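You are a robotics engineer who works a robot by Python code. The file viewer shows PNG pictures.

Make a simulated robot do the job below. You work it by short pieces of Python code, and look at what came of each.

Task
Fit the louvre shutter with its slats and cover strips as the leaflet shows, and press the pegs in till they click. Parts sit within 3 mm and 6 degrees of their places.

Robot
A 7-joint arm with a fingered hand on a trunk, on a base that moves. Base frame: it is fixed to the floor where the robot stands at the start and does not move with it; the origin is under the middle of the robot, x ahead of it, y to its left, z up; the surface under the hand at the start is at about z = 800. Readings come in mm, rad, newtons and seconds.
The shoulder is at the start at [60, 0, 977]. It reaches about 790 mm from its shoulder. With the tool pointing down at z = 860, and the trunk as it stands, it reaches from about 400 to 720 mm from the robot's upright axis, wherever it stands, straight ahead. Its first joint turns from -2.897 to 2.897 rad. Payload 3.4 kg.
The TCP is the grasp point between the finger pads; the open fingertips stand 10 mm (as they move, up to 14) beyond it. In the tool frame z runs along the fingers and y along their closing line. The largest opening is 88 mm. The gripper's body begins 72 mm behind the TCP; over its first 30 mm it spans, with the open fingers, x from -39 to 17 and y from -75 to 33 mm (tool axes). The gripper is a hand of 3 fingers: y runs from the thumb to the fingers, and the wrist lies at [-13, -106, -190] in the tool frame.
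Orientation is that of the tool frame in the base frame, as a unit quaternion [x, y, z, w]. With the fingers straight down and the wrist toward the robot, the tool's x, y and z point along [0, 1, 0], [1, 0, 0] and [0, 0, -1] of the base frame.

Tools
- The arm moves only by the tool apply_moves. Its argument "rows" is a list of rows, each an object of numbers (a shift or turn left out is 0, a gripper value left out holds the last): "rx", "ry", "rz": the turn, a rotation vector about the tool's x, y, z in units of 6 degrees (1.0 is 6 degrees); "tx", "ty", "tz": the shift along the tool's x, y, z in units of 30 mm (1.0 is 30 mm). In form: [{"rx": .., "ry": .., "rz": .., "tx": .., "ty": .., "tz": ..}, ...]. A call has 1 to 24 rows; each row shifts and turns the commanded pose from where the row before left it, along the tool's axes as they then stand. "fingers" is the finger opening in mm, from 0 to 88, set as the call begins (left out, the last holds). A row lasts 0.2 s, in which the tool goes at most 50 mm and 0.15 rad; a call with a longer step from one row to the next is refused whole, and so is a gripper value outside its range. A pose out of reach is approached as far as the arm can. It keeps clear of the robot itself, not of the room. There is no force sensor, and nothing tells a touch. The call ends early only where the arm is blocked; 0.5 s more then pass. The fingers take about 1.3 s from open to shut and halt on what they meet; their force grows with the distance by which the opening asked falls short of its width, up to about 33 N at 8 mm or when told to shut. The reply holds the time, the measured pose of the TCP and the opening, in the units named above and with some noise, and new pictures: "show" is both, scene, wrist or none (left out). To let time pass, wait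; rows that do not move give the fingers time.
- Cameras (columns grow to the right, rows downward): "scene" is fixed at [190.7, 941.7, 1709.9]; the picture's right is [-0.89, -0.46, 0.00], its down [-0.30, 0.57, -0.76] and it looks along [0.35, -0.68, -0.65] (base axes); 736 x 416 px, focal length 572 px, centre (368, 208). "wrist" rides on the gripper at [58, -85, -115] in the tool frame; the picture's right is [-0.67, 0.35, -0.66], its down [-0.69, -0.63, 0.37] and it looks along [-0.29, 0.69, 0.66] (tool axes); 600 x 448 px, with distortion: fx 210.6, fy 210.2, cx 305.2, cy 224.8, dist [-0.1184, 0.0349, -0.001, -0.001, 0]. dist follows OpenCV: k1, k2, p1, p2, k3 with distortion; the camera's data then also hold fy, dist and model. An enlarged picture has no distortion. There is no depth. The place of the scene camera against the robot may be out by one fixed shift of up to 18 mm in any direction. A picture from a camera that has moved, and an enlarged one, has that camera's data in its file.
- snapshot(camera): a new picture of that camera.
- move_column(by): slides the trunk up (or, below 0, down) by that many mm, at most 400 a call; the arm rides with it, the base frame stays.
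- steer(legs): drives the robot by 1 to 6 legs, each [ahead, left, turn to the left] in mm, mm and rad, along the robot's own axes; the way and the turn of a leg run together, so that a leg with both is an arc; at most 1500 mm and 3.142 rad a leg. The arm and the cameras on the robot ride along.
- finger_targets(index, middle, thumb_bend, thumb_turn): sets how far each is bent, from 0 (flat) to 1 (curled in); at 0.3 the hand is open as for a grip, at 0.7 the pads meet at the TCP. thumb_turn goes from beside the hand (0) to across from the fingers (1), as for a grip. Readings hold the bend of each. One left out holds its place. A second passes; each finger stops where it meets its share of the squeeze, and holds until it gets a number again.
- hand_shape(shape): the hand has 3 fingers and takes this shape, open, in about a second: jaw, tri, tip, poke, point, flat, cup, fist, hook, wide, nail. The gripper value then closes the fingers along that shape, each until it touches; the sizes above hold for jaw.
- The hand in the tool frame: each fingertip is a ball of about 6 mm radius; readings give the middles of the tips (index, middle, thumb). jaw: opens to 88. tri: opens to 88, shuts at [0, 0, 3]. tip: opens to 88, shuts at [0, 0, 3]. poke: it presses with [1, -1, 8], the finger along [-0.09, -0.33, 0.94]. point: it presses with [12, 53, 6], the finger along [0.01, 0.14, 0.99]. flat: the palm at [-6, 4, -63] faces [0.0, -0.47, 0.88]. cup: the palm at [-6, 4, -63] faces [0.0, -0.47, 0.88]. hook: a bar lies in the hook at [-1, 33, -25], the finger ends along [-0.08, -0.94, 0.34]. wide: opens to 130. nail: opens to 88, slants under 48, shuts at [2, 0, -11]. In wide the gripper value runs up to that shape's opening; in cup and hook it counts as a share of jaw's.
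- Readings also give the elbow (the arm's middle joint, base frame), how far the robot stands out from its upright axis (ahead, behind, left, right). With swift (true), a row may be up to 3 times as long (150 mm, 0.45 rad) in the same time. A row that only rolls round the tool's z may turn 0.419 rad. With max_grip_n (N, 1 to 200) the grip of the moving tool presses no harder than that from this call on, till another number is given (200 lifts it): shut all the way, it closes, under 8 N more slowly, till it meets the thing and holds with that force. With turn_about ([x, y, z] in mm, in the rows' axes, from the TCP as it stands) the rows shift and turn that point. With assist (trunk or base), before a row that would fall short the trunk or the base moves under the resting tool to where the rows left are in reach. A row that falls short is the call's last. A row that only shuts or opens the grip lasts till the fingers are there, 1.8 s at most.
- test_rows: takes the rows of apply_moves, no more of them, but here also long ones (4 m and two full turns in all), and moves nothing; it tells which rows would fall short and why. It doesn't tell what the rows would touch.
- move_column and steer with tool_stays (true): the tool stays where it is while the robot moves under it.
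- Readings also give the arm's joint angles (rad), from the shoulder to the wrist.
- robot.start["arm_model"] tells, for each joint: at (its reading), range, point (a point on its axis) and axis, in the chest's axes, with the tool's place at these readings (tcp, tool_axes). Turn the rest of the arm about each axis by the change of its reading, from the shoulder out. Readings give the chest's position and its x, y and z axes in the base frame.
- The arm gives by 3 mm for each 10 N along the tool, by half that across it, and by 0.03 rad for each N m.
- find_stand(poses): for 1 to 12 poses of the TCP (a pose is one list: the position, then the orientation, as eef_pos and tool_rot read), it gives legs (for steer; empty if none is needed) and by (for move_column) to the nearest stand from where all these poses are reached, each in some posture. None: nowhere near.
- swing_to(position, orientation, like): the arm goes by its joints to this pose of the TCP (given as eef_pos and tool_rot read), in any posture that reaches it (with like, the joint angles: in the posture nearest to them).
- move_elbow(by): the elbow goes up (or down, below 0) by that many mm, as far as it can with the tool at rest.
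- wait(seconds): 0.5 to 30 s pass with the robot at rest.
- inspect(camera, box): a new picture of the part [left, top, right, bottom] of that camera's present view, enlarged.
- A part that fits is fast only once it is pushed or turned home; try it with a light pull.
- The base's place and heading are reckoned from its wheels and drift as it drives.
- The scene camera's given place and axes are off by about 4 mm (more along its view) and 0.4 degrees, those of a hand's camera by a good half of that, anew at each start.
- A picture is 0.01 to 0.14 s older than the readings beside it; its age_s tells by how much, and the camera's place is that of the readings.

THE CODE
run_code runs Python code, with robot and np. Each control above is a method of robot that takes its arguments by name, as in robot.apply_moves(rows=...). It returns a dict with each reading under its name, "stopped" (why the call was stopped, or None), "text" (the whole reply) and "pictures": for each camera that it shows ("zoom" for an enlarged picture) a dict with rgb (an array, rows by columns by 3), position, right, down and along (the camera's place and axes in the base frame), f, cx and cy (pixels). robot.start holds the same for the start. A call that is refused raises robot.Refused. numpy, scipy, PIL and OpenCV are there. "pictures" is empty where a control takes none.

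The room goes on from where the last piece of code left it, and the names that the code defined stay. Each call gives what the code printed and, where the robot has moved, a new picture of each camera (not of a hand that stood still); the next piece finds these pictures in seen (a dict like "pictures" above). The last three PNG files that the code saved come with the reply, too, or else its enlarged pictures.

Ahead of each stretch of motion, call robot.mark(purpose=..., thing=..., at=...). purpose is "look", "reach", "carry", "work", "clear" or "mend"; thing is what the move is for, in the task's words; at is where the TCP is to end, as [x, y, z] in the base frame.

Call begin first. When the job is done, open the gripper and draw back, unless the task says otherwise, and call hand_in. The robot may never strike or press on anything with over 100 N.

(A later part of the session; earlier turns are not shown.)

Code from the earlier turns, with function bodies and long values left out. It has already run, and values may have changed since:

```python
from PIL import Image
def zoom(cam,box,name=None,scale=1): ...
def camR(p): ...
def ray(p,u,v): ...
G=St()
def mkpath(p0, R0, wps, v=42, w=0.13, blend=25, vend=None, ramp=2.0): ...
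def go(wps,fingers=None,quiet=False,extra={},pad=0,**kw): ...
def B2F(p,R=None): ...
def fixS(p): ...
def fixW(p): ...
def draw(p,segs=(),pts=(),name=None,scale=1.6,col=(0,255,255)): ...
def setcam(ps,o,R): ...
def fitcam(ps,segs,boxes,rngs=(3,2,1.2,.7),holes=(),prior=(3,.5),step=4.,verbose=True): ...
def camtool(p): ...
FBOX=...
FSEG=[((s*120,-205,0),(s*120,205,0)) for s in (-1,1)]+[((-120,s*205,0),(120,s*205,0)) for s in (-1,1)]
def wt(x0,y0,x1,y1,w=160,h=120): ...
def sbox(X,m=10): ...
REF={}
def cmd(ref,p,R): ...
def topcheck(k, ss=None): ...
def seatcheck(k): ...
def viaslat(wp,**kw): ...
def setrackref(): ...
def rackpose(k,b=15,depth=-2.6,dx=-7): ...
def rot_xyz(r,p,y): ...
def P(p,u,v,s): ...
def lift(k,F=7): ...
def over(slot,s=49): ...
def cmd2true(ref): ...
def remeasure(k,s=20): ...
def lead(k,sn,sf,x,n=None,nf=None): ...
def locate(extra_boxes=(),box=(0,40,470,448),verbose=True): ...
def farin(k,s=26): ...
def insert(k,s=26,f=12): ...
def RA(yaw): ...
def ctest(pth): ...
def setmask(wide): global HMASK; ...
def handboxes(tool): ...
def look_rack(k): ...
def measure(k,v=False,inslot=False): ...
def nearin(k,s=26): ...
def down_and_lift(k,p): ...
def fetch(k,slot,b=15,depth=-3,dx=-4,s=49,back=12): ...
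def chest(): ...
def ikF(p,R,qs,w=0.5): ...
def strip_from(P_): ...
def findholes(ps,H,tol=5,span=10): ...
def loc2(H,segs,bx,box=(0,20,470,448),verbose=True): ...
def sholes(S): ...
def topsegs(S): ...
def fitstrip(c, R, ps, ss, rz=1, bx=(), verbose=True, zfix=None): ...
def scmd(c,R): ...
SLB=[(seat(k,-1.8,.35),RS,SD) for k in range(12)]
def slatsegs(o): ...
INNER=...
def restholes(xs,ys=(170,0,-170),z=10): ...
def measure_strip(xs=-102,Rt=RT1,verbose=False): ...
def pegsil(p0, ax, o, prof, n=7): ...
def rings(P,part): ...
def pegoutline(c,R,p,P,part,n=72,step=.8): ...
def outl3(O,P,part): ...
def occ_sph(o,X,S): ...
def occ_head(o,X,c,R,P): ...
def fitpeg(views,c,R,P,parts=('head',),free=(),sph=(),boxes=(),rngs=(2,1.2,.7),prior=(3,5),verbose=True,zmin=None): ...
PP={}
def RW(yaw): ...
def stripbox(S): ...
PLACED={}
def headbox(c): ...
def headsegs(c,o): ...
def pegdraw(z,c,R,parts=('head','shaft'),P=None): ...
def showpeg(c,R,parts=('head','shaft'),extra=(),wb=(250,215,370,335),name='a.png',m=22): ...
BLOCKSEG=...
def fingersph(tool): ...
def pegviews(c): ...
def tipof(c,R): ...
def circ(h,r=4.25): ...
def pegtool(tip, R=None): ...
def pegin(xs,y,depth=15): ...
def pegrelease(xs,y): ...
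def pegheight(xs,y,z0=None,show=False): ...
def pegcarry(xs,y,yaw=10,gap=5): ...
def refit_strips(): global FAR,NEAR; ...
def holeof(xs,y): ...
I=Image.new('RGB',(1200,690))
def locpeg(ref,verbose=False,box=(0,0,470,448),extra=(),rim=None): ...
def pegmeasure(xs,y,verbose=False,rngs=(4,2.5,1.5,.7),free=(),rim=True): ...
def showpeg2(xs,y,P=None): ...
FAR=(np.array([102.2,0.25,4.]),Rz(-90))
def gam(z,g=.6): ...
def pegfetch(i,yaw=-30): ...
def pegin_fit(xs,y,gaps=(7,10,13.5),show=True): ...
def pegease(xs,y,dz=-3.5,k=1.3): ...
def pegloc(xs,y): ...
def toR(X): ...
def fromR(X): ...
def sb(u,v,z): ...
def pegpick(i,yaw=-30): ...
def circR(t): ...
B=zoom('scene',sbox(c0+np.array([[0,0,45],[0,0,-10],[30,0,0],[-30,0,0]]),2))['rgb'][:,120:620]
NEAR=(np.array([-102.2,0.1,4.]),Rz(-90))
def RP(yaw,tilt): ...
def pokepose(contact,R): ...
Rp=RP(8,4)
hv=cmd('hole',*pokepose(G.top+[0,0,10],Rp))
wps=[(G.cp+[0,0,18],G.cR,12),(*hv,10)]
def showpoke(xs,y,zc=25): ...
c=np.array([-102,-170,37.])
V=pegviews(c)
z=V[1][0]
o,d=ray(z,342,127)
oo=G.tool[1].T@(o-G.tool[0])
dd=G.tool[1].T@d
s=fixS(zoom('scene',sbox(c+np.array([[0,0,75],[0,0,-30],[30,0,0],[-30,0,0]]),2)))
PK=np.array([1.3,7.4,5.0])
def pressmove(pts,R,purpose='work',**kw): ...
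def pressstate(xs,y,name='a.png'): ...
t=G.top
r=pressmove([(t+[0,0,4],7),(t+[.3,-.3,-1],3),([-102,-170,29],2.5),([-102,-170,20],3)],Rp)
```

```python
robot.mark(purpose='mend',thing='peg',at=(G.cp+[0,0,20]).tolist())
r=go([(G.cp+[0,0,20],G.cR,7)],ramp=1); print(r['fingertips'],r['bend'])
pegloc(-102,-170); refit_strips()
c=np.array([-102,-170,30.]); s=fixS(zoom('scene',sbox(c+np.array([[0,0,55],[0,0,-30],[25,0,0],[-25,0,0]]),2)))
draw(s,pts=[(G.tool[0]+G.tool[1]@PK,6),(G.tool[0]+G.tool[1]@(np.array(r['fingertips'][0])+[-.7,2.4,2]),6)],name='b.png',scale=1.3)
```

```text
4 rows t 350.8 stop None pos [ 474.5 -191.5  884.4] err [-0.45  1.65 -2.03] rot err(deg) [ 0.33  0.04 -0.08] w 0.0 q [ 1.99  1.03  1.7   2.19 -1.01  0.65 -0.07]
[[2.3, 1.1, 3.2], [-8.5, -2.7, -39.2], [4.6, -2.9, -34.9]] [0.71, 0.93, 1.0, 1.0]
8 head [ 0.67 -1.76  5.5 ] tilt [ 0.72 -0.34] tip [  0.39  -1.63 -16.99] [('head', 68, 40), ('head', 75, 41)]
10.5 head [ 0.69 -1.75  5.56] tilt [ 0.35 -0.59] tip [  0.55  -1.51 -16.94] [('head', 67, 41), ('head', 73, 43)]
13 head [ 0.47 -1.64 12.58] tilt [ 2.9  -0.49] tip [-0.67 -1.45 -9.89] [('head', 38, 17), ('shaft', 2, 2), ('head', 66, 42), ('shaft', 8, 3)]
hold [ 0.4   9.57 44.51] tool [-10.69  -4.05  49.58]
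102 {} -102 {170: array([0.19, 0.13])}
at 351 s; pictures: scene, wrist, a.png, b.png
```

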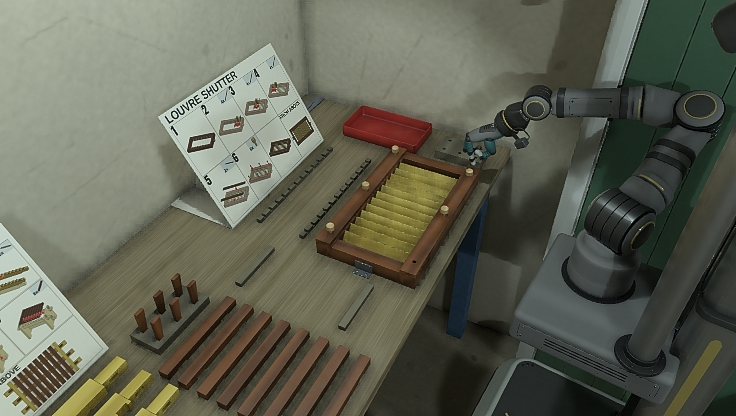

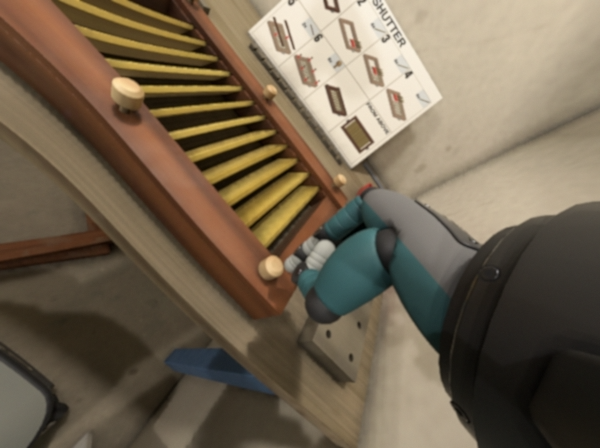

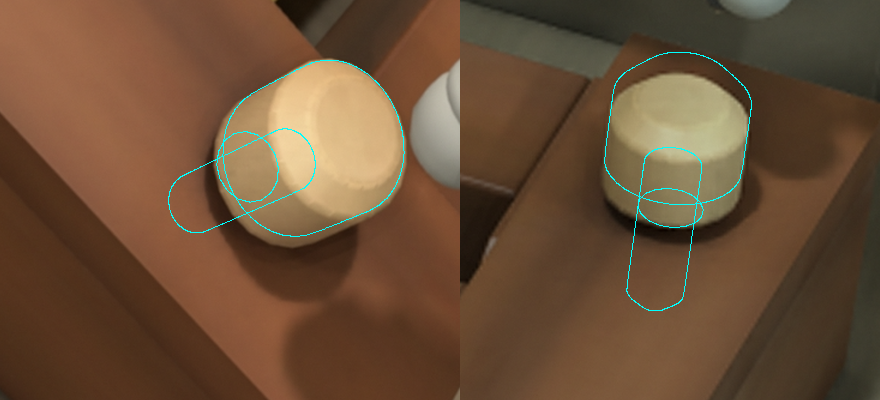

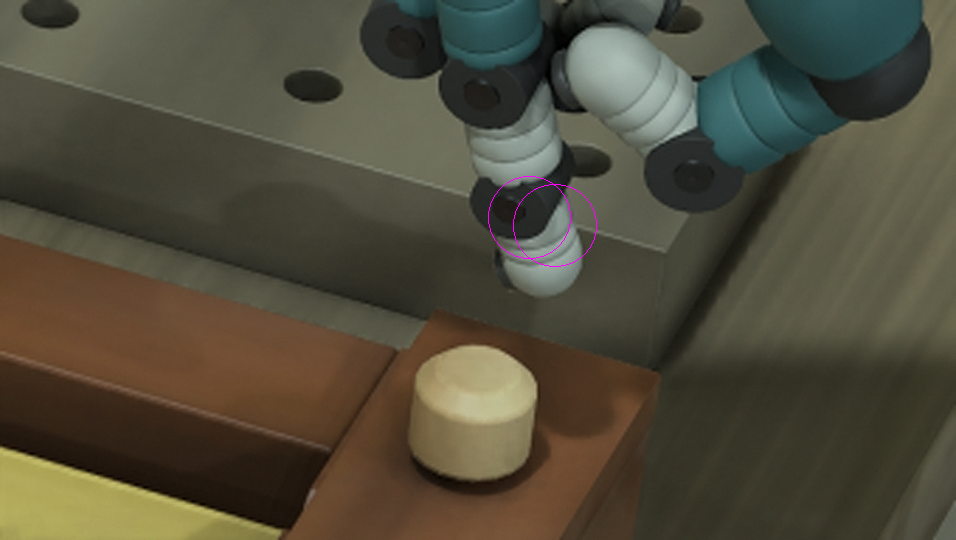

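```python
print(B2F(np.array(G.r['eef_pos'])),G.tool[0])
PLACED[(-102,-170)][2]=12.5
s,c=pegheight(-102,-170)
ps,hs=locpeg('hole',verbose=True); print(G.tool[0])
w=fixW(robot.snapshot(camera='wrist')['pictures']['wrist']); setcam([w],ps[0]['position'],camR(ps[0]))
draw(w,G.segs,name='a.png',scale=2)
```

```text
[-109.45 -171.42   50.56] [-112.69 -174.05   58.58]
peg (-102, -170) gap under head 3.53 [0.23 0.03] [('head', 108, 108)]
cam [-1.17 -4.45  7.63] [0.3  1.4  0.59] n 621 inl 353 med 0.23 holes []
[-112.55 -173.81   58.2 ]
at 351 s; pictures: a.png
```

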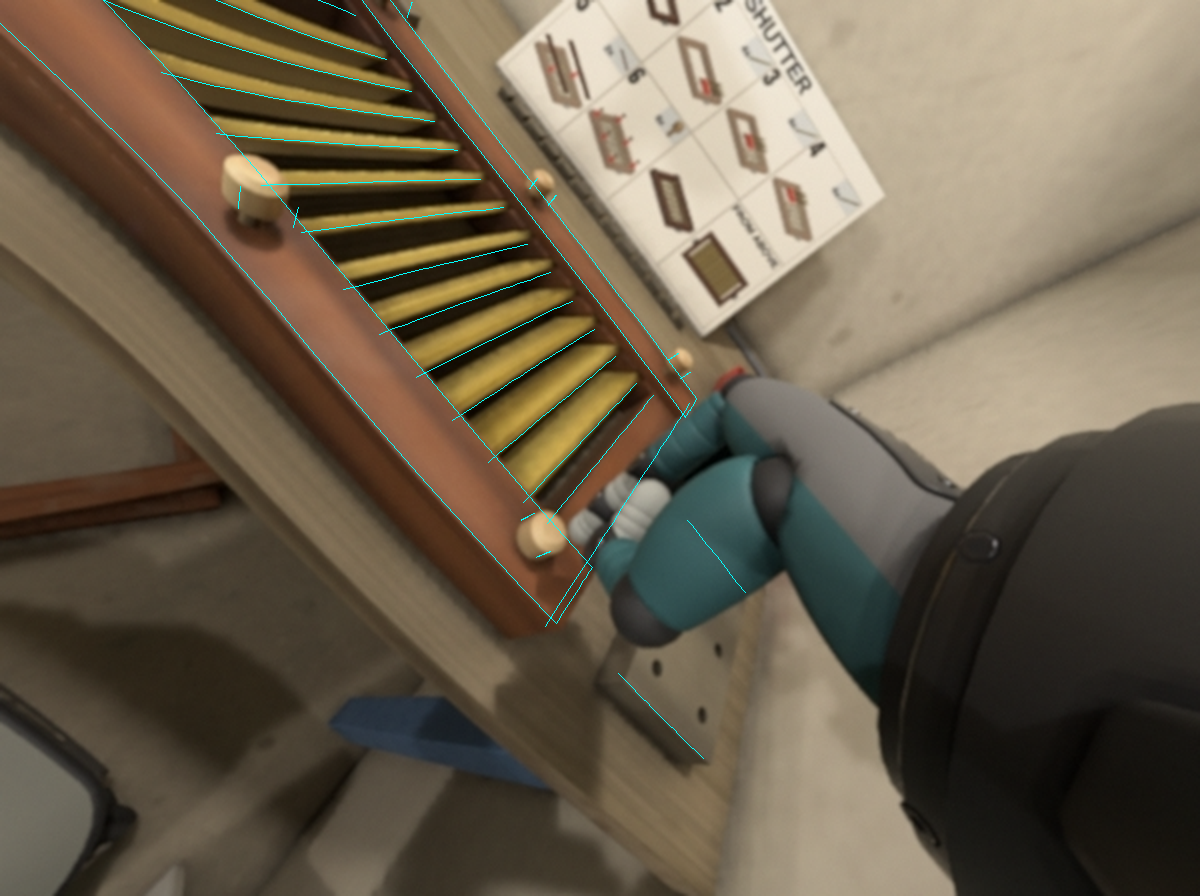

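```python
w=fixW(robot.snapshot(camera='wrist')['pictures']['wrist'])
draw(w,G.segs,name='a.png',scale=2); print(G.r['text'])
```

```text
t: 350.8
eef_pos: [474.5, -191.5, 884.4]
tool_rot: [0.658, 0.753, 0.025, 0.024]
width: 0.0
shape: poke
bend: [0.71, 0.93, 1.0, 1.0]
fingertips: [[2.3, 1.1, 3.2], [-8.5, -2.7, -39.2], [4.6, -2.9, -34.9]]
joint angles: [1.986, 1.03, 1.703, 2.189, -1.011, 0.649, -0.068]
elbow: [53.0, -216.8, 1116.4]
joints allow a turn about the tool's z of: [3.84, -2.967]
trunk travel left (down, up): [-450.0, 140.0]
robot x, y, heading: [69.6, -4.2, -0.094]
stands out: [458.0, 271.0, 251.0, 284.0]
chest position: [68.0, -3.1, 976.0]
chest axes: [[0.9956, -0.0934, 0.0007], [0.0934, 0.9956, 0.0], [-0.0007, 0.0, 1.0]]
at 351 s; pictures: a.png
```

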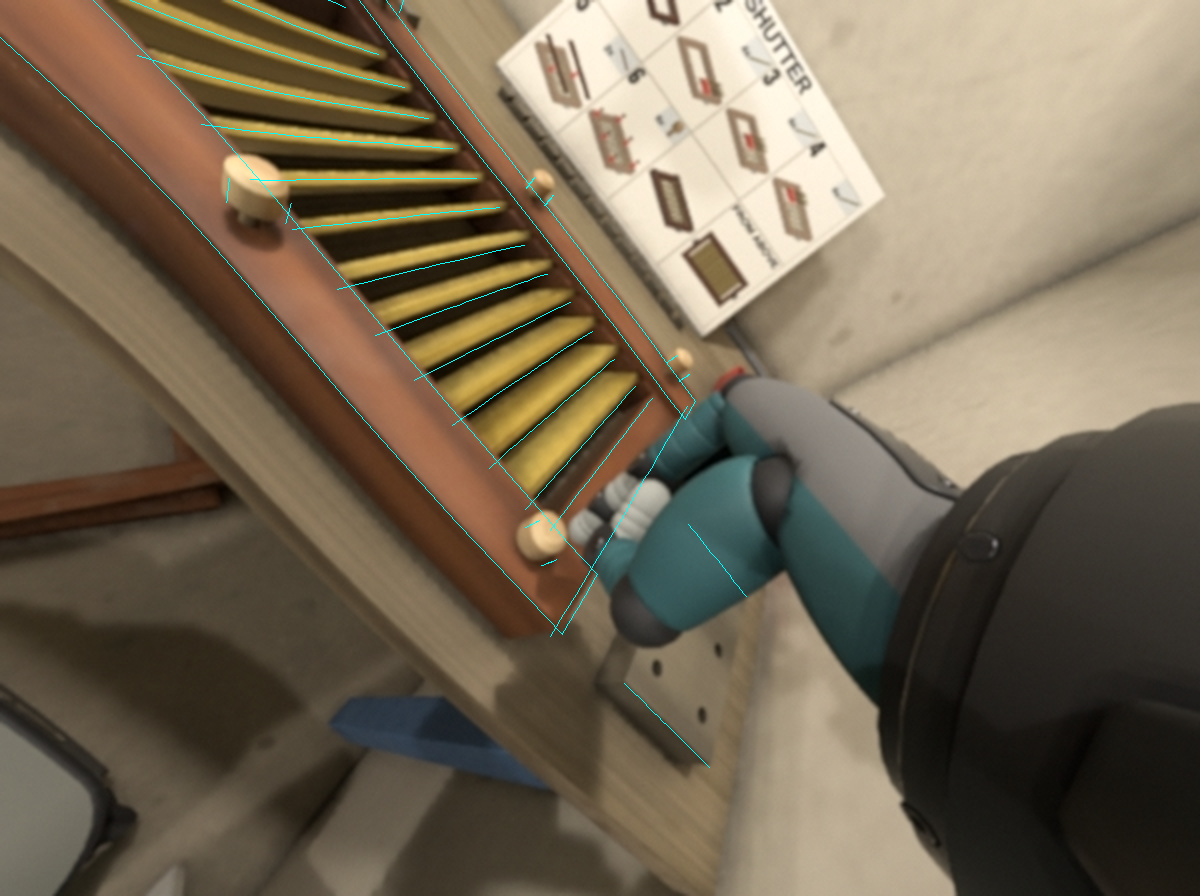

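```python
import io,contextlib
def locms(ref='hole',offs=((0,0,0),(0,-2,0),(0,-4,0),(0,2,0)),box=(0,0,470,448),extra=(),verbose=True,tool=None):
    ps=wt(*box); o0=np.array(ps[0]['position']); R0_=camR(ps[0]); o=o0
    segs=FSEG[2:]+INNER[:2]+slatsegs(o)+topsegs(FAR)+topsegs(NEAR)+BLOCKSEG+[s for c in list(PP.values())+list(PLACED.values()) for s in headsegs(c,o)]
    bx=FBOX+SLB+[stripbox(FAR),stripbox(NEAR)]+[(c+[0,0,6.6],np.eye(3),(12,12,13)) for c in PLACED.values()]+list(extra)
    best=None
    for d in offs:
        setcam(ps,o0+d,R0_); f=io.StringIO()
        with contextlib.redirect_stdout(f): fitcam(ps,segs,bx,rngs=(2,1.2,.7))
        t=f.getvalue(); n=int(t.split('inl')[1].split()[0])
        if verbose>1: print(d,t.strip())
        if best is None or n>best[0]: best=(n,np.array(ps[0]['position']),camR(ps[0]),t)
    setcam(ps,best[1],best[2]); G.ps=ps; G.tool=camtool(ps[0]); G.segs=segs
    REF[ref]=(G.cp.copy(),G.cR.copy())+G.tool
    if verbose: print('loc',(best[1]-o0).round(2),best[3].strip().split(' n ')[1],'tool',G.tool[0])
locms(verbose=2)
c=np.array([-102,-170,30.]); s=fixS(zoom('scene',sbox(c+np.array([[0,0,55],[0,0,-30],[25,0,0],[-25,0,0]]),2)))
o,d=ray(s,543/1.3,257/1.3); oo=G.tool[1].T@(o-G.tool[0]); dd=G.tool[1].T@d
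for xx in (0,1,2,3): print(oo+dd*(xx-oo[0])/dd[0])
V=pegviews(np.array([-102,-170,38.]))
P1=np.array([1.5,2.5,5.]); A=draw(V[0][0],pegdraw(V[0][0],PLACED[(-102,-170)],np.eye(3)),pts=[(G.tool[0]+G.tool[1]@P1,6)],name='a.png',scale=1.3)
```

```text
(0, 0, 0) cam [ 0.43 -2.59 -2.09] [0.03 0.09 0.03] n 816 inl 755 med 0.08 holes []
(0, -2, 0) cam [ 0.42 -0.51 -2.02] [0.02 0.1  0.01] n 817 inl 755 med 0.08 holes []
(0, -4, 0) cam [ 0.42  1.47 -1.97] [0.02 0.11 0.01] n 816 inl 752 med 0.08 holes []
(0, 2, 0) cam [ 0.08 -0.39  0.57] [0.23 0.47 0.34] n 695 inl 576 med 0.11 holes []
loc [ 0.43 -2.59 -2.09] 816 inl 755 med 0.08 holes [] tool [-108.9  -173.42   50.92]
[0.   0.76 4.45]
[1.   0.69 3.73]
[2.   0.63 3.01]
[3.   0.56 2.29]
at 351 s; pictures: a.png
```

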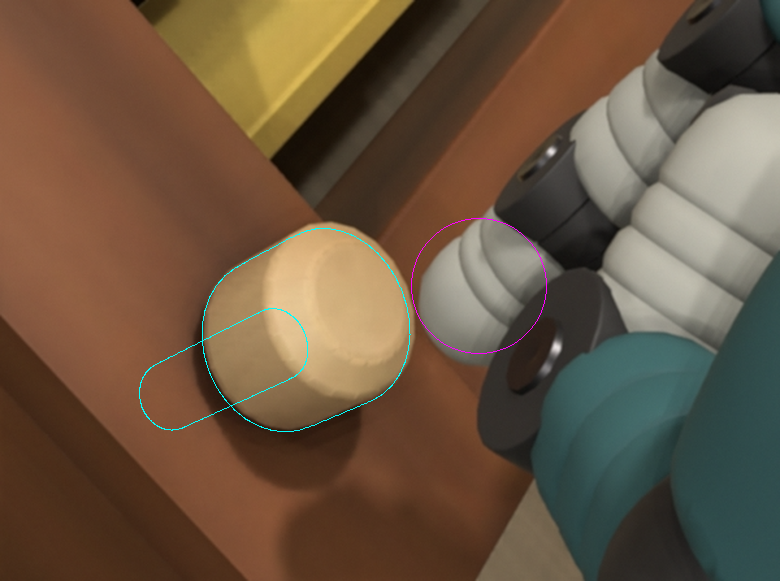

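```python
PK=np.array([0.6,0.0,4.0]); Rp=RP(8,11)
r=pressmove([([-102,-170,31],6),([-102,-170,25],3),([-102,-170,13],3)],Rp,pad=1)
print(r['joint angles'],r['elbow']); pressstate(-102,-170); PLACED[(-102,-170)][2]=10; s,c=pegheight(-102,-170)
```

```text
[2.019, 1.086, 1.613, 2.265, -1.098, 0.449, -0.08] [37.0, -225.3, 1097.3]
stop None give [-0.2  1.   6.3] tip [1.3, -0.6, 1.8] [0.71, 0.93, 1.0, 1.0]
peg (-102, -170) gap under head 0.63 [0.11 0.01] [('head', 74, 74)]
at 353 s; pictures: scene, wrist, a.png
```

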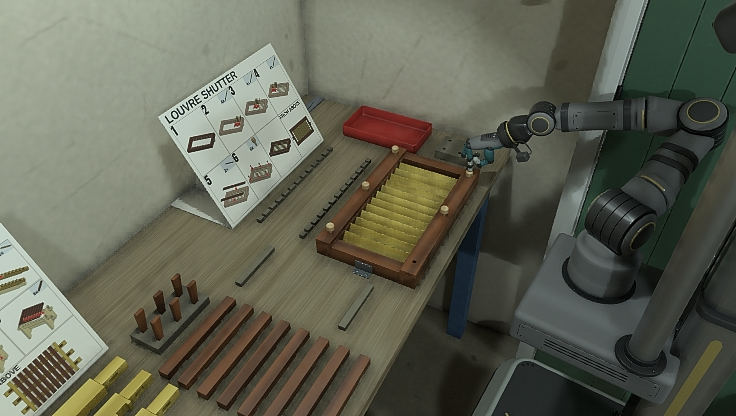

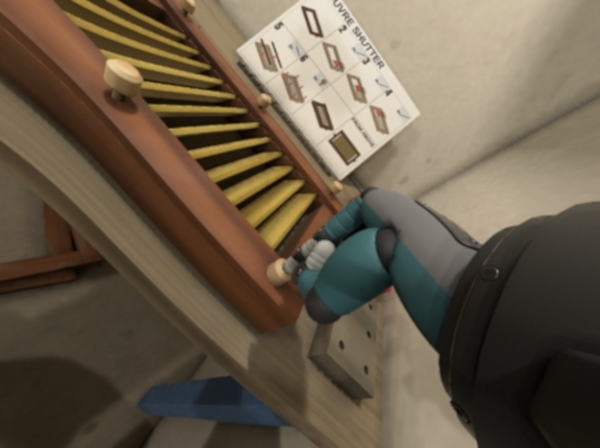

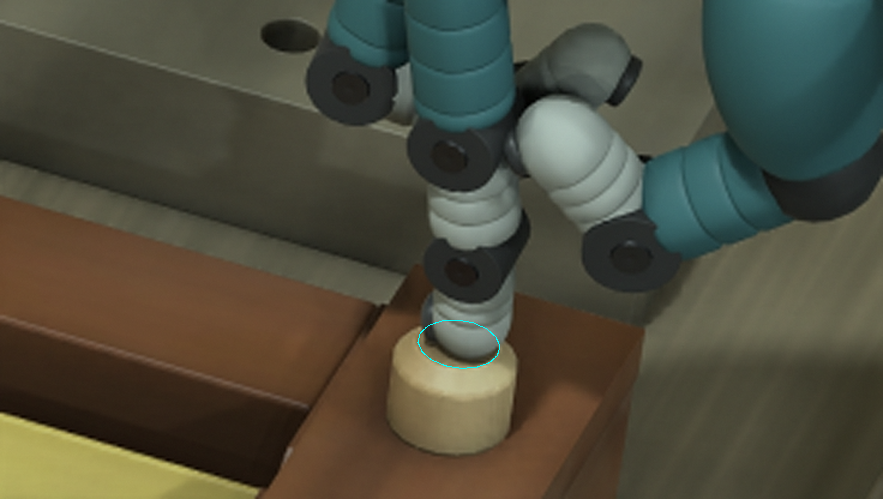

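```python
s0=s
r=pressmove([([-102,-170,9],2)],Rp,pad=1)
pressstate(-102,-170,'b.png'); s,c=pegheight(-102,-170)
A=draw(s0,scale=1).crop((200,100,540,400)); B=draw(s,pegdraw(s,np.array([-102,-170,9.]),np.eye(3)),scale=1).crop((200,100,540,400))
I=Image.new('RGB',(680,300)); I.paste(A,(0,0)); I.paste(B,(340,0)); I.resize((1224,540),Image.LANCZOS).save('a.png')
```

```text
stop None give [-0.1  0.7 10.5] tip [1.3, -0.6, 1.8] [0.71, 0.93, 1.0, 1.0]
Traceback (most recent call last):
  File "code151", line 3, in <module>
    pressstate(-102,-170,'b.png'); s,c=pegheight(-102,-170)
    ~~~~~~~~~~^^^^^^^^^^^^^^^^^^^
  File "code145", line 8, in pressstate
    c=np.array([xs,y,20.]); s=fixS(zoom('scene',sbox(c+np.array([[0,0,55],[0,0,-20],[25,0,0],[-25,0,0]]),2)))
                                   ~~~~^^^^^^^^^^^^^^^^^^^^^^^^^^^^^^^^^^^^^^^^^^^^^^^^^^^^^^^^^^^^^^^^^^^^^
  File "code2", line 3, in zoom
    r=robot.inspect(camera=cam,box=box); p=r['pictures']['zoom']
Refused: -3221 is not a number from 0 to 736
at 354 s; pictures: scene, wrist
```

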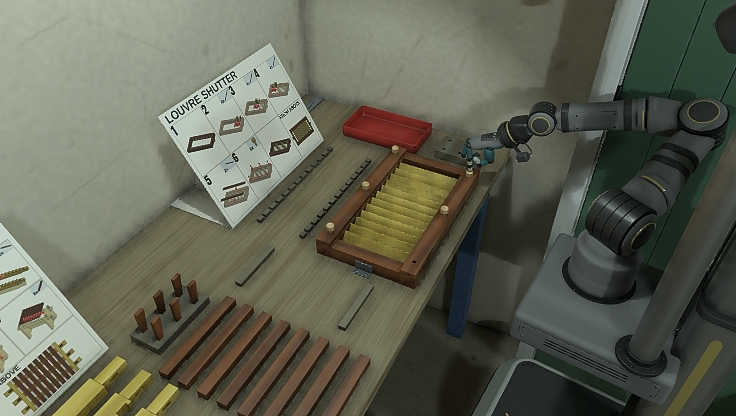

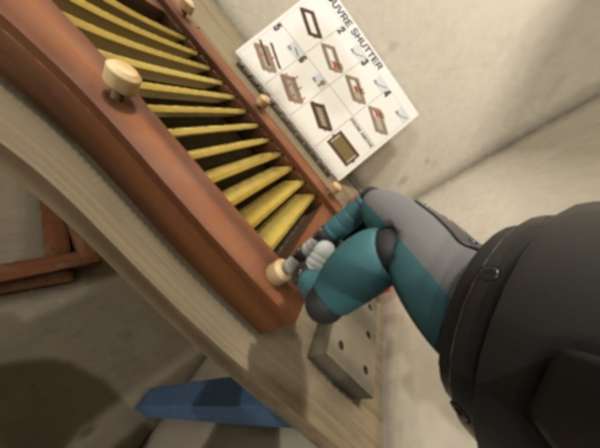

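```python
sprev=s0
s0=robot.start['pictures']['scene']
print(s0['position'],sprev['position'])
s,c=pegheight(-102,-170)
A=draw(sprev,scale=1).crop((200,100,540,400)); B=draw(s,pegdraw(s,np.array([-102,-170,9.]),np.eye(3)),scale=1).crop((200,100,540,400))
I=Image.new('RGB',(680,300)); I.paste(A,(0,0)); I.paste(B,(340,0)); I.resize((1224,540),Image.LANCZOS).save('a.png')
```

```text
[ 190.7  941.7 1709.9] [-401.19  968.1   875.76]
peg (-102, -170) gap under head 0.67 [0.05 0.  ] [('head', 72, 72)]
at 354 s; pictures: a.png
```

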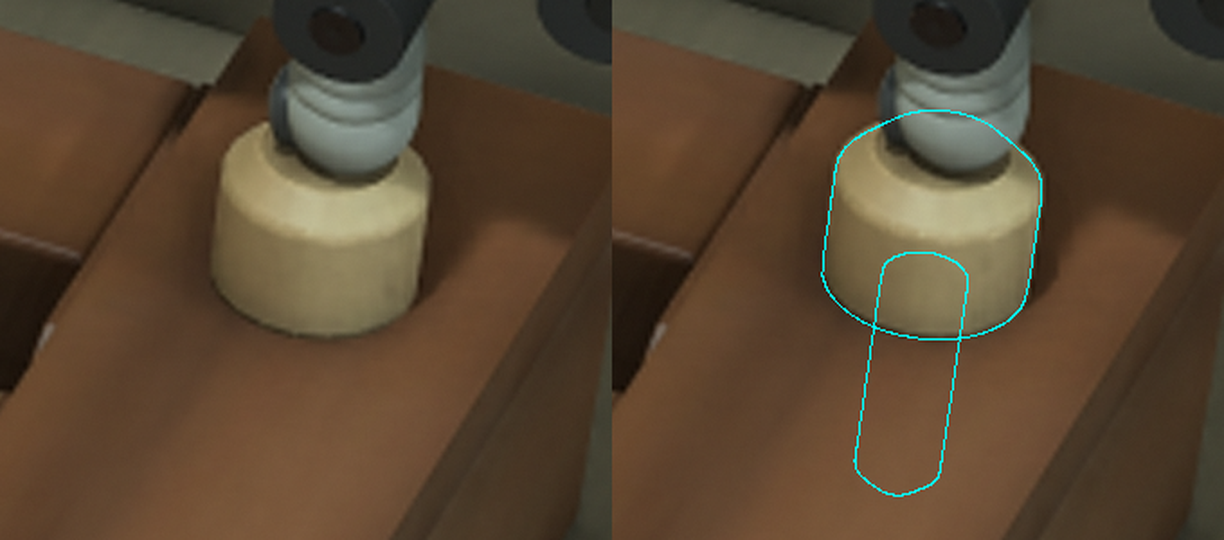

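```python
for yaw,t in ((8,4),(8,0),(20,6),(25,8),(30,10)):
    print(yaw,t,ikF(*pokepose([-102,0,10],RP(yaw,t)),[1.9,.5,1.9,2.4,-.7,.35,0]))
Rp=RP(22,7); top_=PLACED[(-102,0)]+[0,0,13.8]
def presspath(xs,y,R,hover=5,zt=46):
    t=PLACED[(xs,y)]+[0,0,13.8]; cur=cmd2true('hole'); d=t-cur[0]; d[2]=0; u=d/np.linalg.norm(d)
    up=cur[0].copy(); up[2]=9+13.8+10+8
    far=pokepose(np.r_[t[:2]-u[:2]*14,max(zt,t[2]+14)],R)
    return [(*cmd('hole',up,cur[1]),10),(*cmd('hole',np.r_[up[:2]+u[:2]*30,far[0][2]],cur[1]),25),(*cmd('hole',*far),36),(*cmd('hole',*pokepose(t+[0,0,hover],R)),10)]
wps=presspath(-102,0,Rp); ctest(mkpath(G.cp,G.cR,wps+[(*cmd('hole',*pokepose([-102,0,9],Rp)),10)],blend=[4,10,8,1]))
```

```text
8 4 (array([ 1.98,  0.28,  1.95,  2.49, -0.56,  0.08,  0.2 ]), np.float64(0.0), array([ 123.64,  -75.88, 1231.11]))
8 0 (array([ 1.86,  0.3 ,  1.86,  2.44, -0.56,  0.19,  0.21]), np.float64(0.0), array([ 130.28,  -82.3 , 1229.26]))
20 6 (array([ 1.79,  0.55,  1.72,  2.47, -0.71,  0.16, -0.  ]), np.float64(0.0), array([ 116.17, -142.49, 1202.75]))
25 8 (array([ 1.77,  0.68,  1.68,  2.46, -0.77,  0.19, -0.1 ]), np.float64(0.0), array([ 110.48, -171.42, 1182.38]))
30 10 (array([ 1.76,  0.82,  1.64,  2.44, -0.8 ,  0.25, -0.22]), np.float64(0.0), array([ 104.91, -198.92, 1156.47]))
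every row is in reach
fingertips at the last pose, as now bent (base frame): [[480.0, -18.0, 852.0], [477.0, -30.0, 894.0], [473.0, -17.0, 888.0]]
at 354 s; pictures: scene, wrist
```

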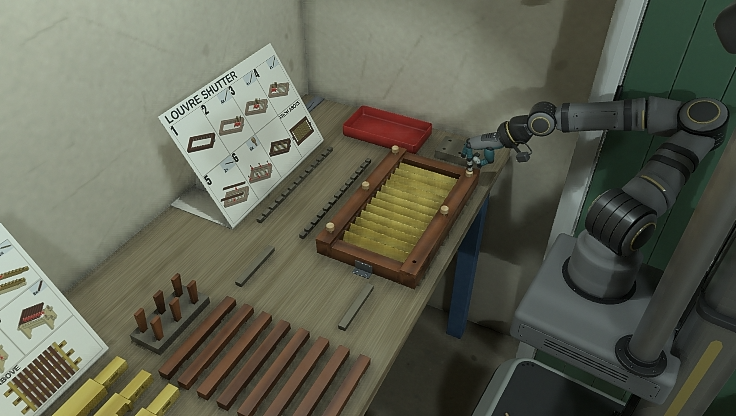

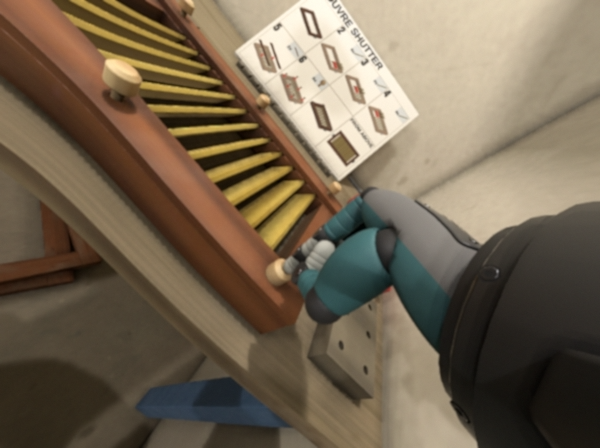

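```python
def pokehover(xs,y,R,**kw):
    wps=presspath(xs,y,R,**kw); robot.mark(purpose='reach',thing='peg',at=wps[-1][0].tolist())
    r=go(wps,blend=[4,10,8],w=.1,ramp=1.4,quiet=True); print(r['stopped'],r['elbow'],np.array(r['joint angles']),r['fingertips'][0])
    for k in list(PLACED):
        if k!=(xs,y):
            try: pegheight(*k)
            except Exception as e: print(k,e)
    locms(); tip=G.tool[0]+G.tool[1]@PK; print('tip-top',tip-[0,0,6]-PLACED[(xs,y)]-[0,0,13.8]); showpoke(xs,y)
pokehover(-102,0,Rp)
```

```text
None [98.4, -192.2, 1162.8] [ 1.84  0.81  1.85  2.45 -1.03  0.39  0.22] [2.1, -0.1, 3.3]
peg (102, 0) gap under head 6.55 [0.15 0.04] [('head', 108, 108)]
peg (102, 170) gap under head 7.94 [0.34 0.06] [('head', 108, 108)]
peg (102, -170) gap under head 8.61 [0.96 0.02] [('head', 108, 102)]
peg (-102, -170) gap under head 2.46 [-1.78  0.01] [('head', 62, 30)]
loc [ 1.66 -3.58 -1.12] 809 inl 748 med 0.09 holes [] tool [-102.26   -1.2    50.23]
tip-top [-0.03 -0.45  8.4 ]
at 357 s; pictures: scene, wrist, a.png
```

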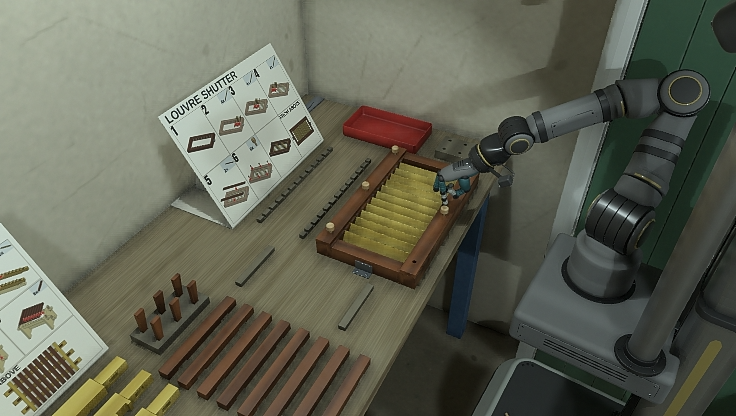

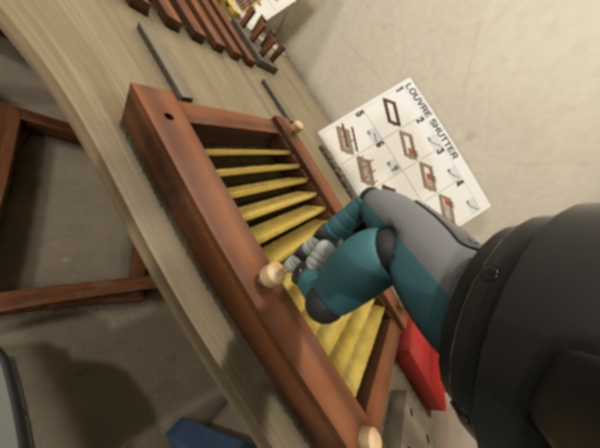

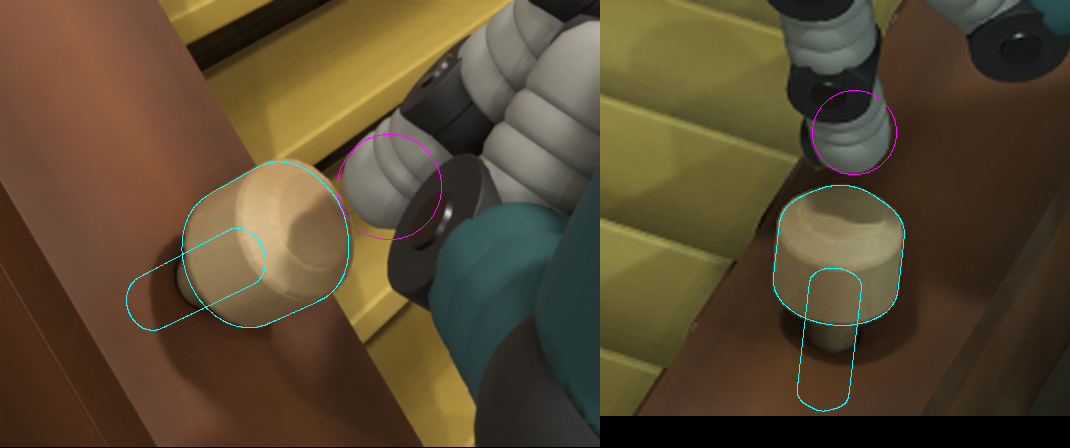

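```python
PLACED[(-102,-170)][2]=9.6
def pokepress(xs,y,R,zend=9.5,off=0.8):
    t=PLACED[(xs,y)]+[0,0,13.8]; o=R[:,1]*off; o[2]=0
    r=pressmove([(t+o+[0,0,1.5],5),(np.r_[t[:2],22]+o,3),(np.r_[t[:2],zend]+o,3.5)],R,pad=1)
    pressstate(xs,y); PLACED[(xs,y)][2]=10; s,c=pegheight(xs,y)
pokepress(-102,0,Rp); refit_strips()
```

```text
stop None give [ 2.7  1.6 13.7] tip [1.3, -2.8, 0.8] [0.72, 0.93, 1.0, 1.0]
peg (-102, 0) gap under head 0.66 [-0.04 -0.01] [('head', 65, 65)]
102 {} -102 {170: array([0.16, 0.13])}
at 360 s; pictures: scene, wrist, a.png
```

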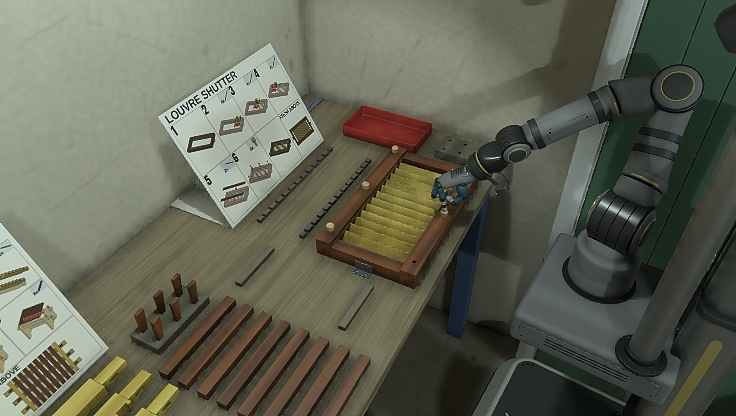

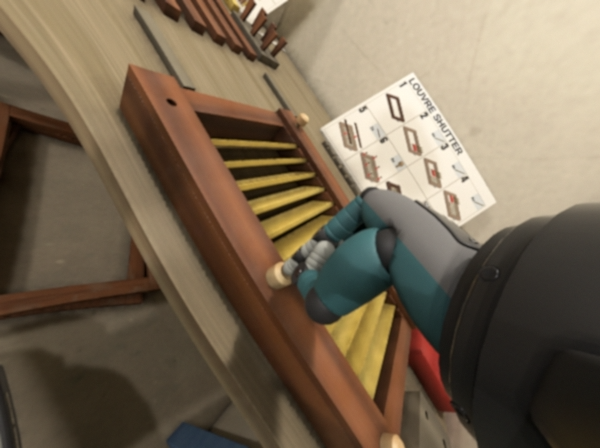

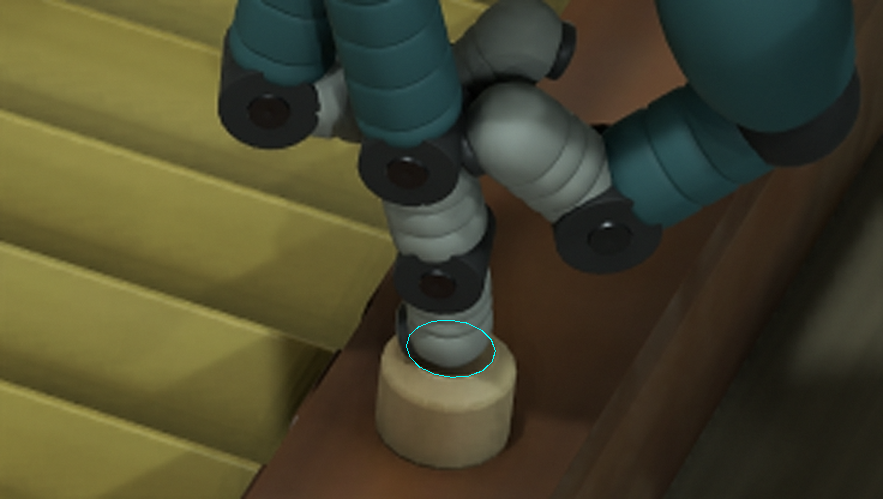

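```python
def pokehover(xs,y,R,**kw):
    wps=presspath(xs,y,R,**kw); robot.mark(purpose='reach',thing='peg',at=wps[-1][0].tolist())
    r=go(wps,blend=[4,10,8],w=.1,ramp=1.4,quiet=True); print(r['stopped'],r['elbow'],np.array(r['joint angles']),r['fingertips'][0])
    for k in list(PLACED):
        if k!=(xs,y):
            old=PLACED[k].copy(); pegheight(*k)
            if G.pinl[0][2]<80: PLACED[k]=old
    locms(offs=((0,-2,0),(0,-4,0),(0,0,0))); tip=G.tool[0]+G.tool[1]@PK; print('tip-top',tip-[0,0,6]-PLACED[(xs,y)]-[0,0,13.8]); showpoke(xs,y)
Rp=RP(2,12); pokehover(102,-170,Rp)
```

```text
None [239.0, -212.7, 1101.9] [ 1.12  1.02  1.22  1.5  -1.11  0.47  0.16] [2.0, 1.2, 2.8]
peg (102, 0) gap under head 6.54 [0.16 0.04] [('head', 108, 107)]
peg (102, 170) gap under head 7.94 [0.34 0.06] [('head', 108, 108)]
peg (-102, 0) gap under head 0.53 [-0.05 -0.05] [('head', 108, 104)]
peg (-102, -170) gap under head 0.52 [-0.   -0.05] [('head', 108, 101)]
loc [ 0.7  -0.66 -1.38] 269 inl 244 med 0.08 holes [] tool [ 101.65 -170.77   42.64]
tip-top [ 0.41 -0.15  1.3 ]
at 363 s; pictures: scene, wrist, a.png
```

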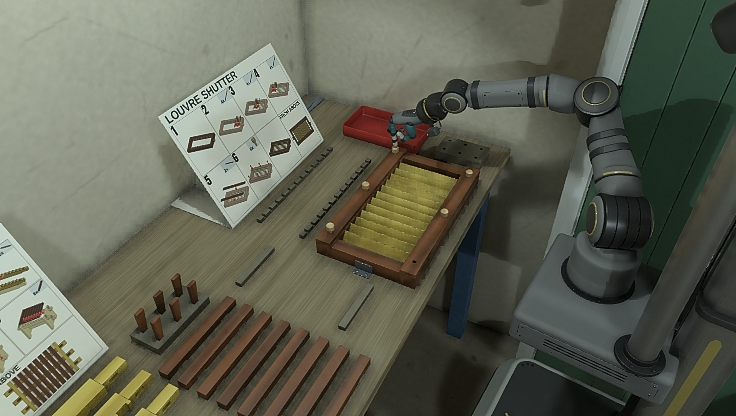

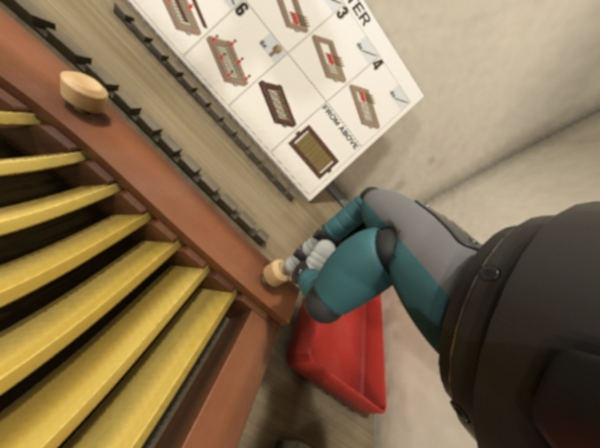

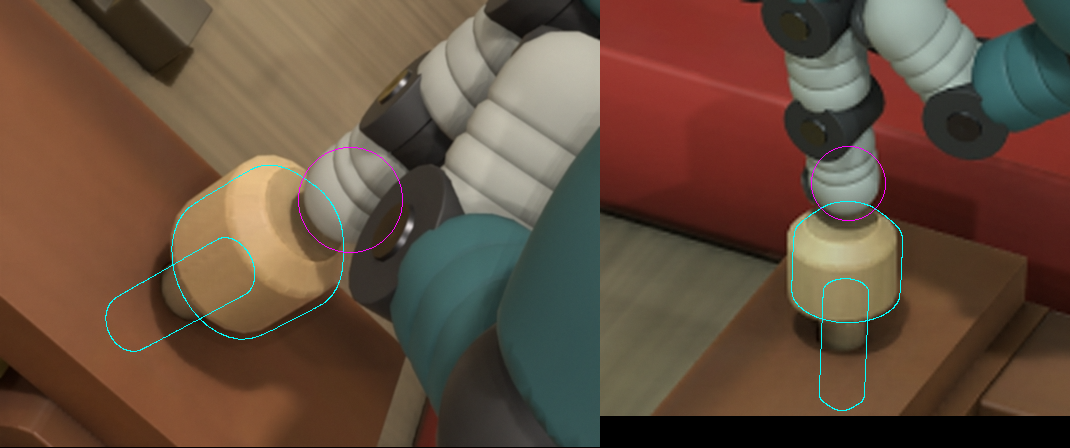

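```python
def pokepress(xs,y,R,zend=10,off=0.3):
    t=PLACED[(xs,y)]+[0,0,13.8]; o=R[:,1]*off; o[2]=0; cur=cmd2true('hole'); zc=(cur[0]+cur[1]@PK)[2]-6
    pts=([(t+o+[0,0,1.5],5)] if zc>t[2]+2.5 else [])+[(np.r_[t[:2],22]+o,3),(np.r_[t[:2],zend]+o,3.5)]
    r=pressmove(pts,R,pad=1); print(r['elbow'])
    pressstate(xs,y,'b.png'); PLACED[(xs,y)][2]=10; s,c=pegheight(xs,y); return c[2]-9
g=pokepress(102,-170,Rp)
if g<1.0: pokehover(102,0,Rp)
```

```text
[239.5, -215.3, 1099.7]
stop None give [ 0.3  0.9 10.7] tip [2.0, 1.2, 2.8] [0.7, 0.93, 1.0, 1.0]
peg (102, -170) gap under head 0.26 [0.92 0.01] [('head', 70, 64)]
None [269.7, -113.2, 1173.1] [ 0.7   0.63  0.91  1.76 -1.44  0.29  1.04] [1.4, -1.0, 2.0]
peg (102, 170) gap under head 7.94 [0.34 0.06] [('head', 108, 108)]
peg (102, -170) gap under head 1.72 [0.8  0.01] [('head', 62, 23)]
peg (-102, 0) gap under head 0.53 [-0.05 -0.05] [('head', 108, 104)]
peg (-102, -170) gap under head 0.51 [-0.01 -0.04] [('head', 108, 105)]
loc [ 1.32 -2.05 -0.39] 444 inl 407 med 0.07 holes [] tool [100.42  -1.06  45.59]
tip-top [-0.75 -0.41  6.34]
at 367 s; pictures: scene, wrist, b.png, a.png
```

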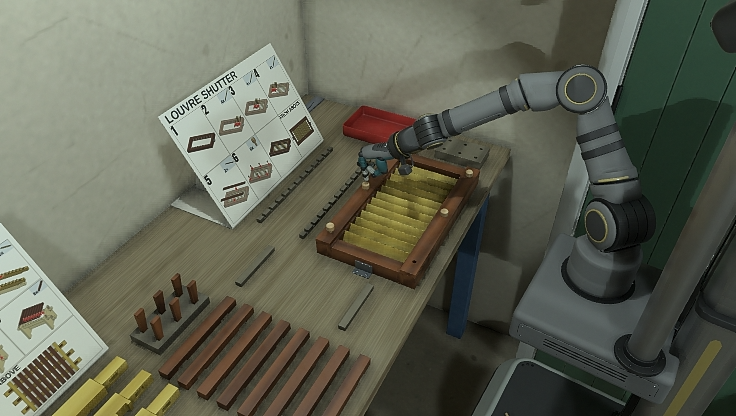

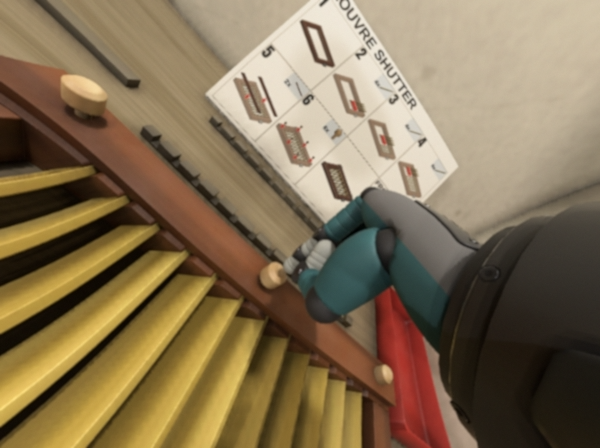

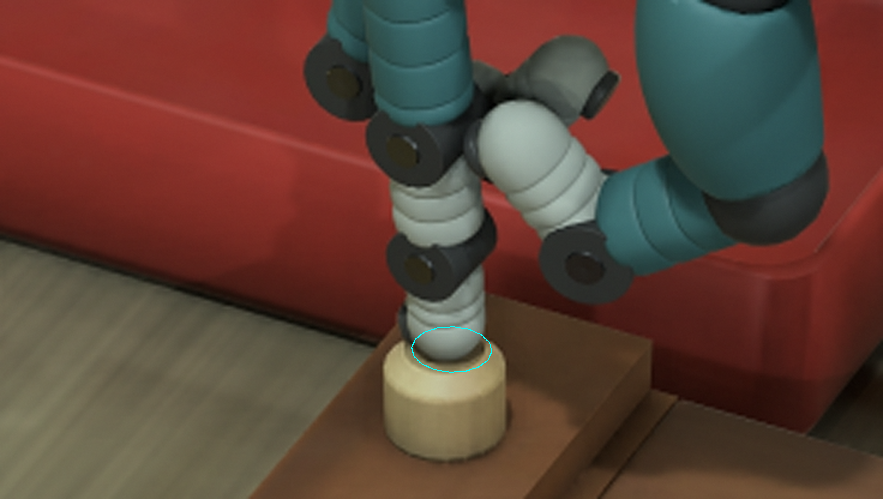

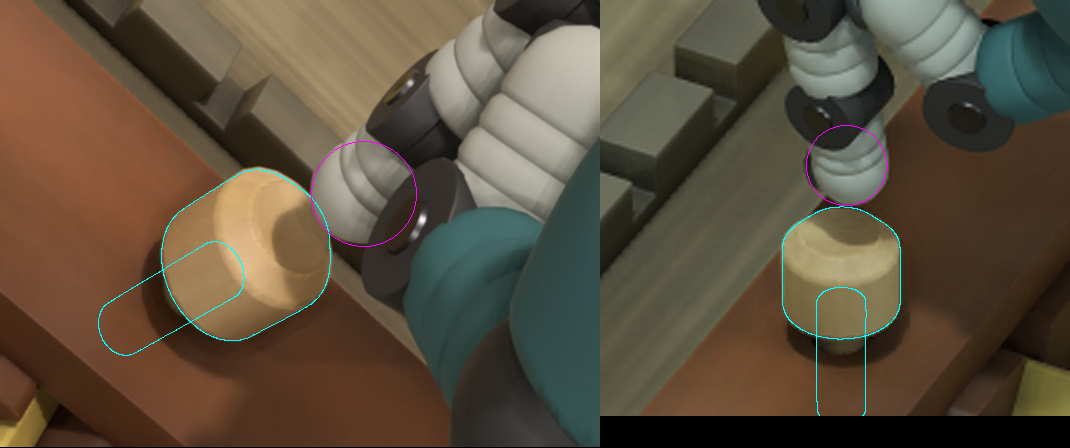

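```python
g=pokepress(102,0,Rp,off=1.0)
Rp=RP(10,12)
if g<1.0: pokehover(102,170,Rp)
```

```text
[273.7, -107.5, 1172.1]
stop None give [-0.2  2.3 12.1] tip [1.5, 0.7, 3.0] [0.71, 0.93, 1.0, 1.0]
peg (102, 0) gap under head 0.38 [1.12 0.  ] [('head', 71, 55)]
None [309.9, -52.0, 1161.0] [ 0.29  0.7   0.89  1.64 -1.54  0.47  1.22] [2.0, -1.2, 1.9]
peg (102, 0) gap under head -0.35 [-0.03 -0.01] [('head', 49, 26)]
peg (102, -170) gap under head -0.85 [-1.83 -0.01] [('head', 53, 35)]
peg (-102, 0) gap under head 0.52 [-0.06 -0.02] [('head', 108, 107)]
peg (-102, -170) gap under head 0.52 [-0.01 -0.05] [('head', 108, 105)]
loc [ 0.32 -2.71 -0.85] 278 inl 223 med 0.1 holes [] tool [102.86 169.19  46.21]
tip-top [ 1.58 -0.09  5.56]
at 372 s; pictures: scene, wrist, b.png, a.png
```

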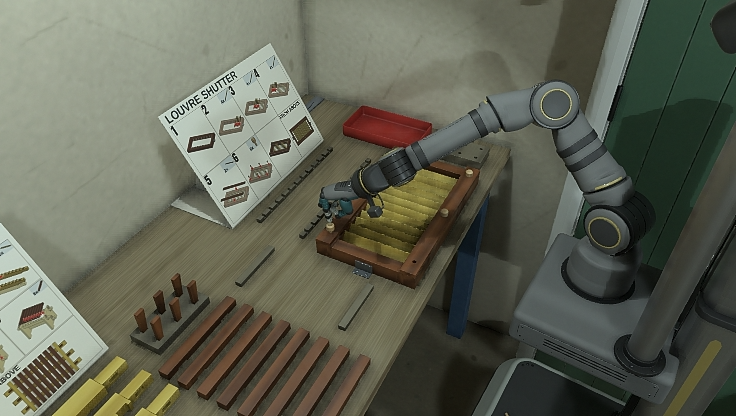

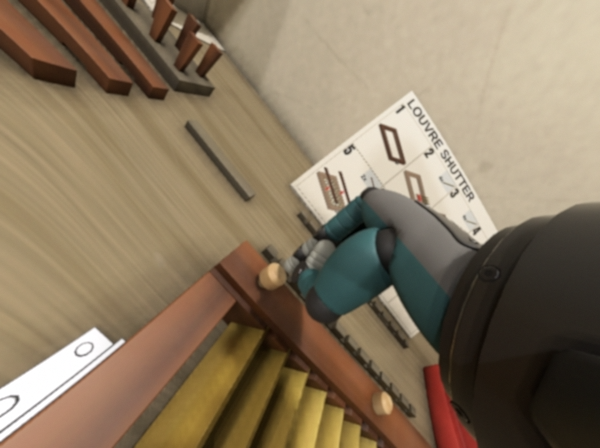

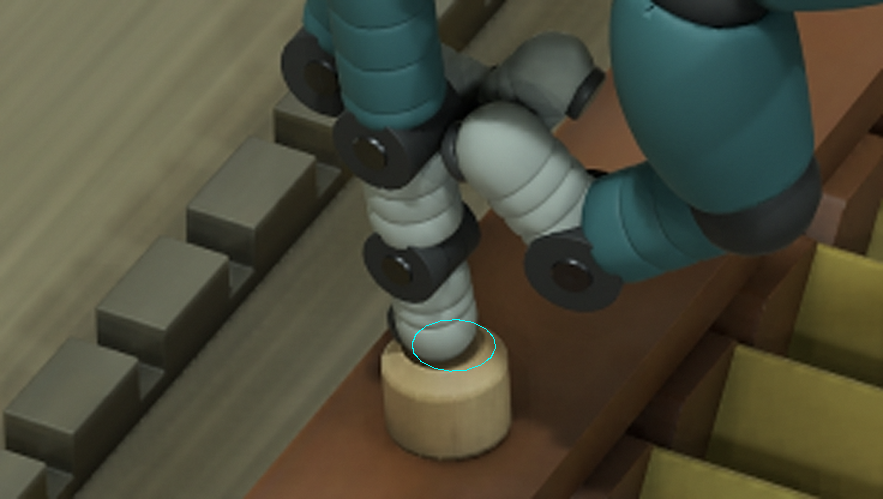

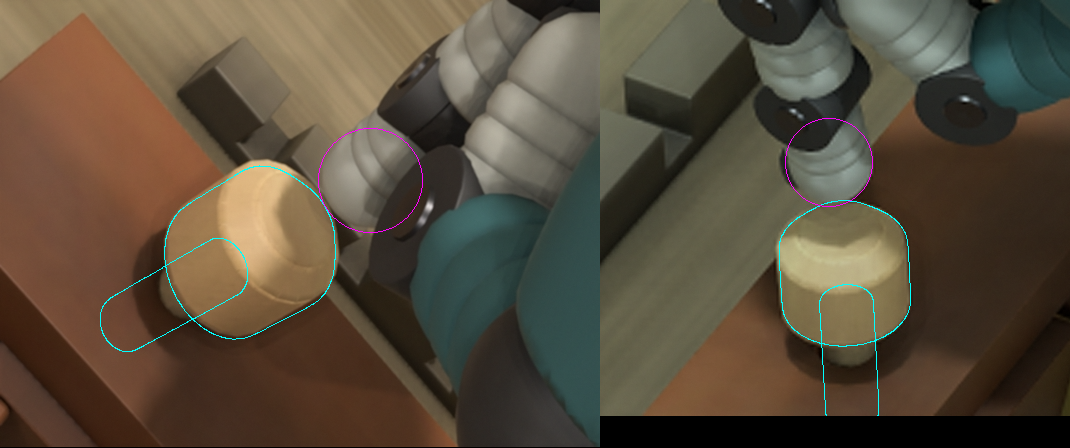

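```python
g=pokepress(102,170,Rp,off=1.0)
```

```text
[313.6, -48.7, 1158.5]
stop None give [-0.4  2.1 11.7] tip [2.3, 1.0, 3.5] [0.71, 0.93, 1.0, 1.0]
peg (102, 170) gap under head -0.28 [1.74 0.  ] [('head', 69, 51)]
at 374 s; pictures: scene, wrist, b.png
```

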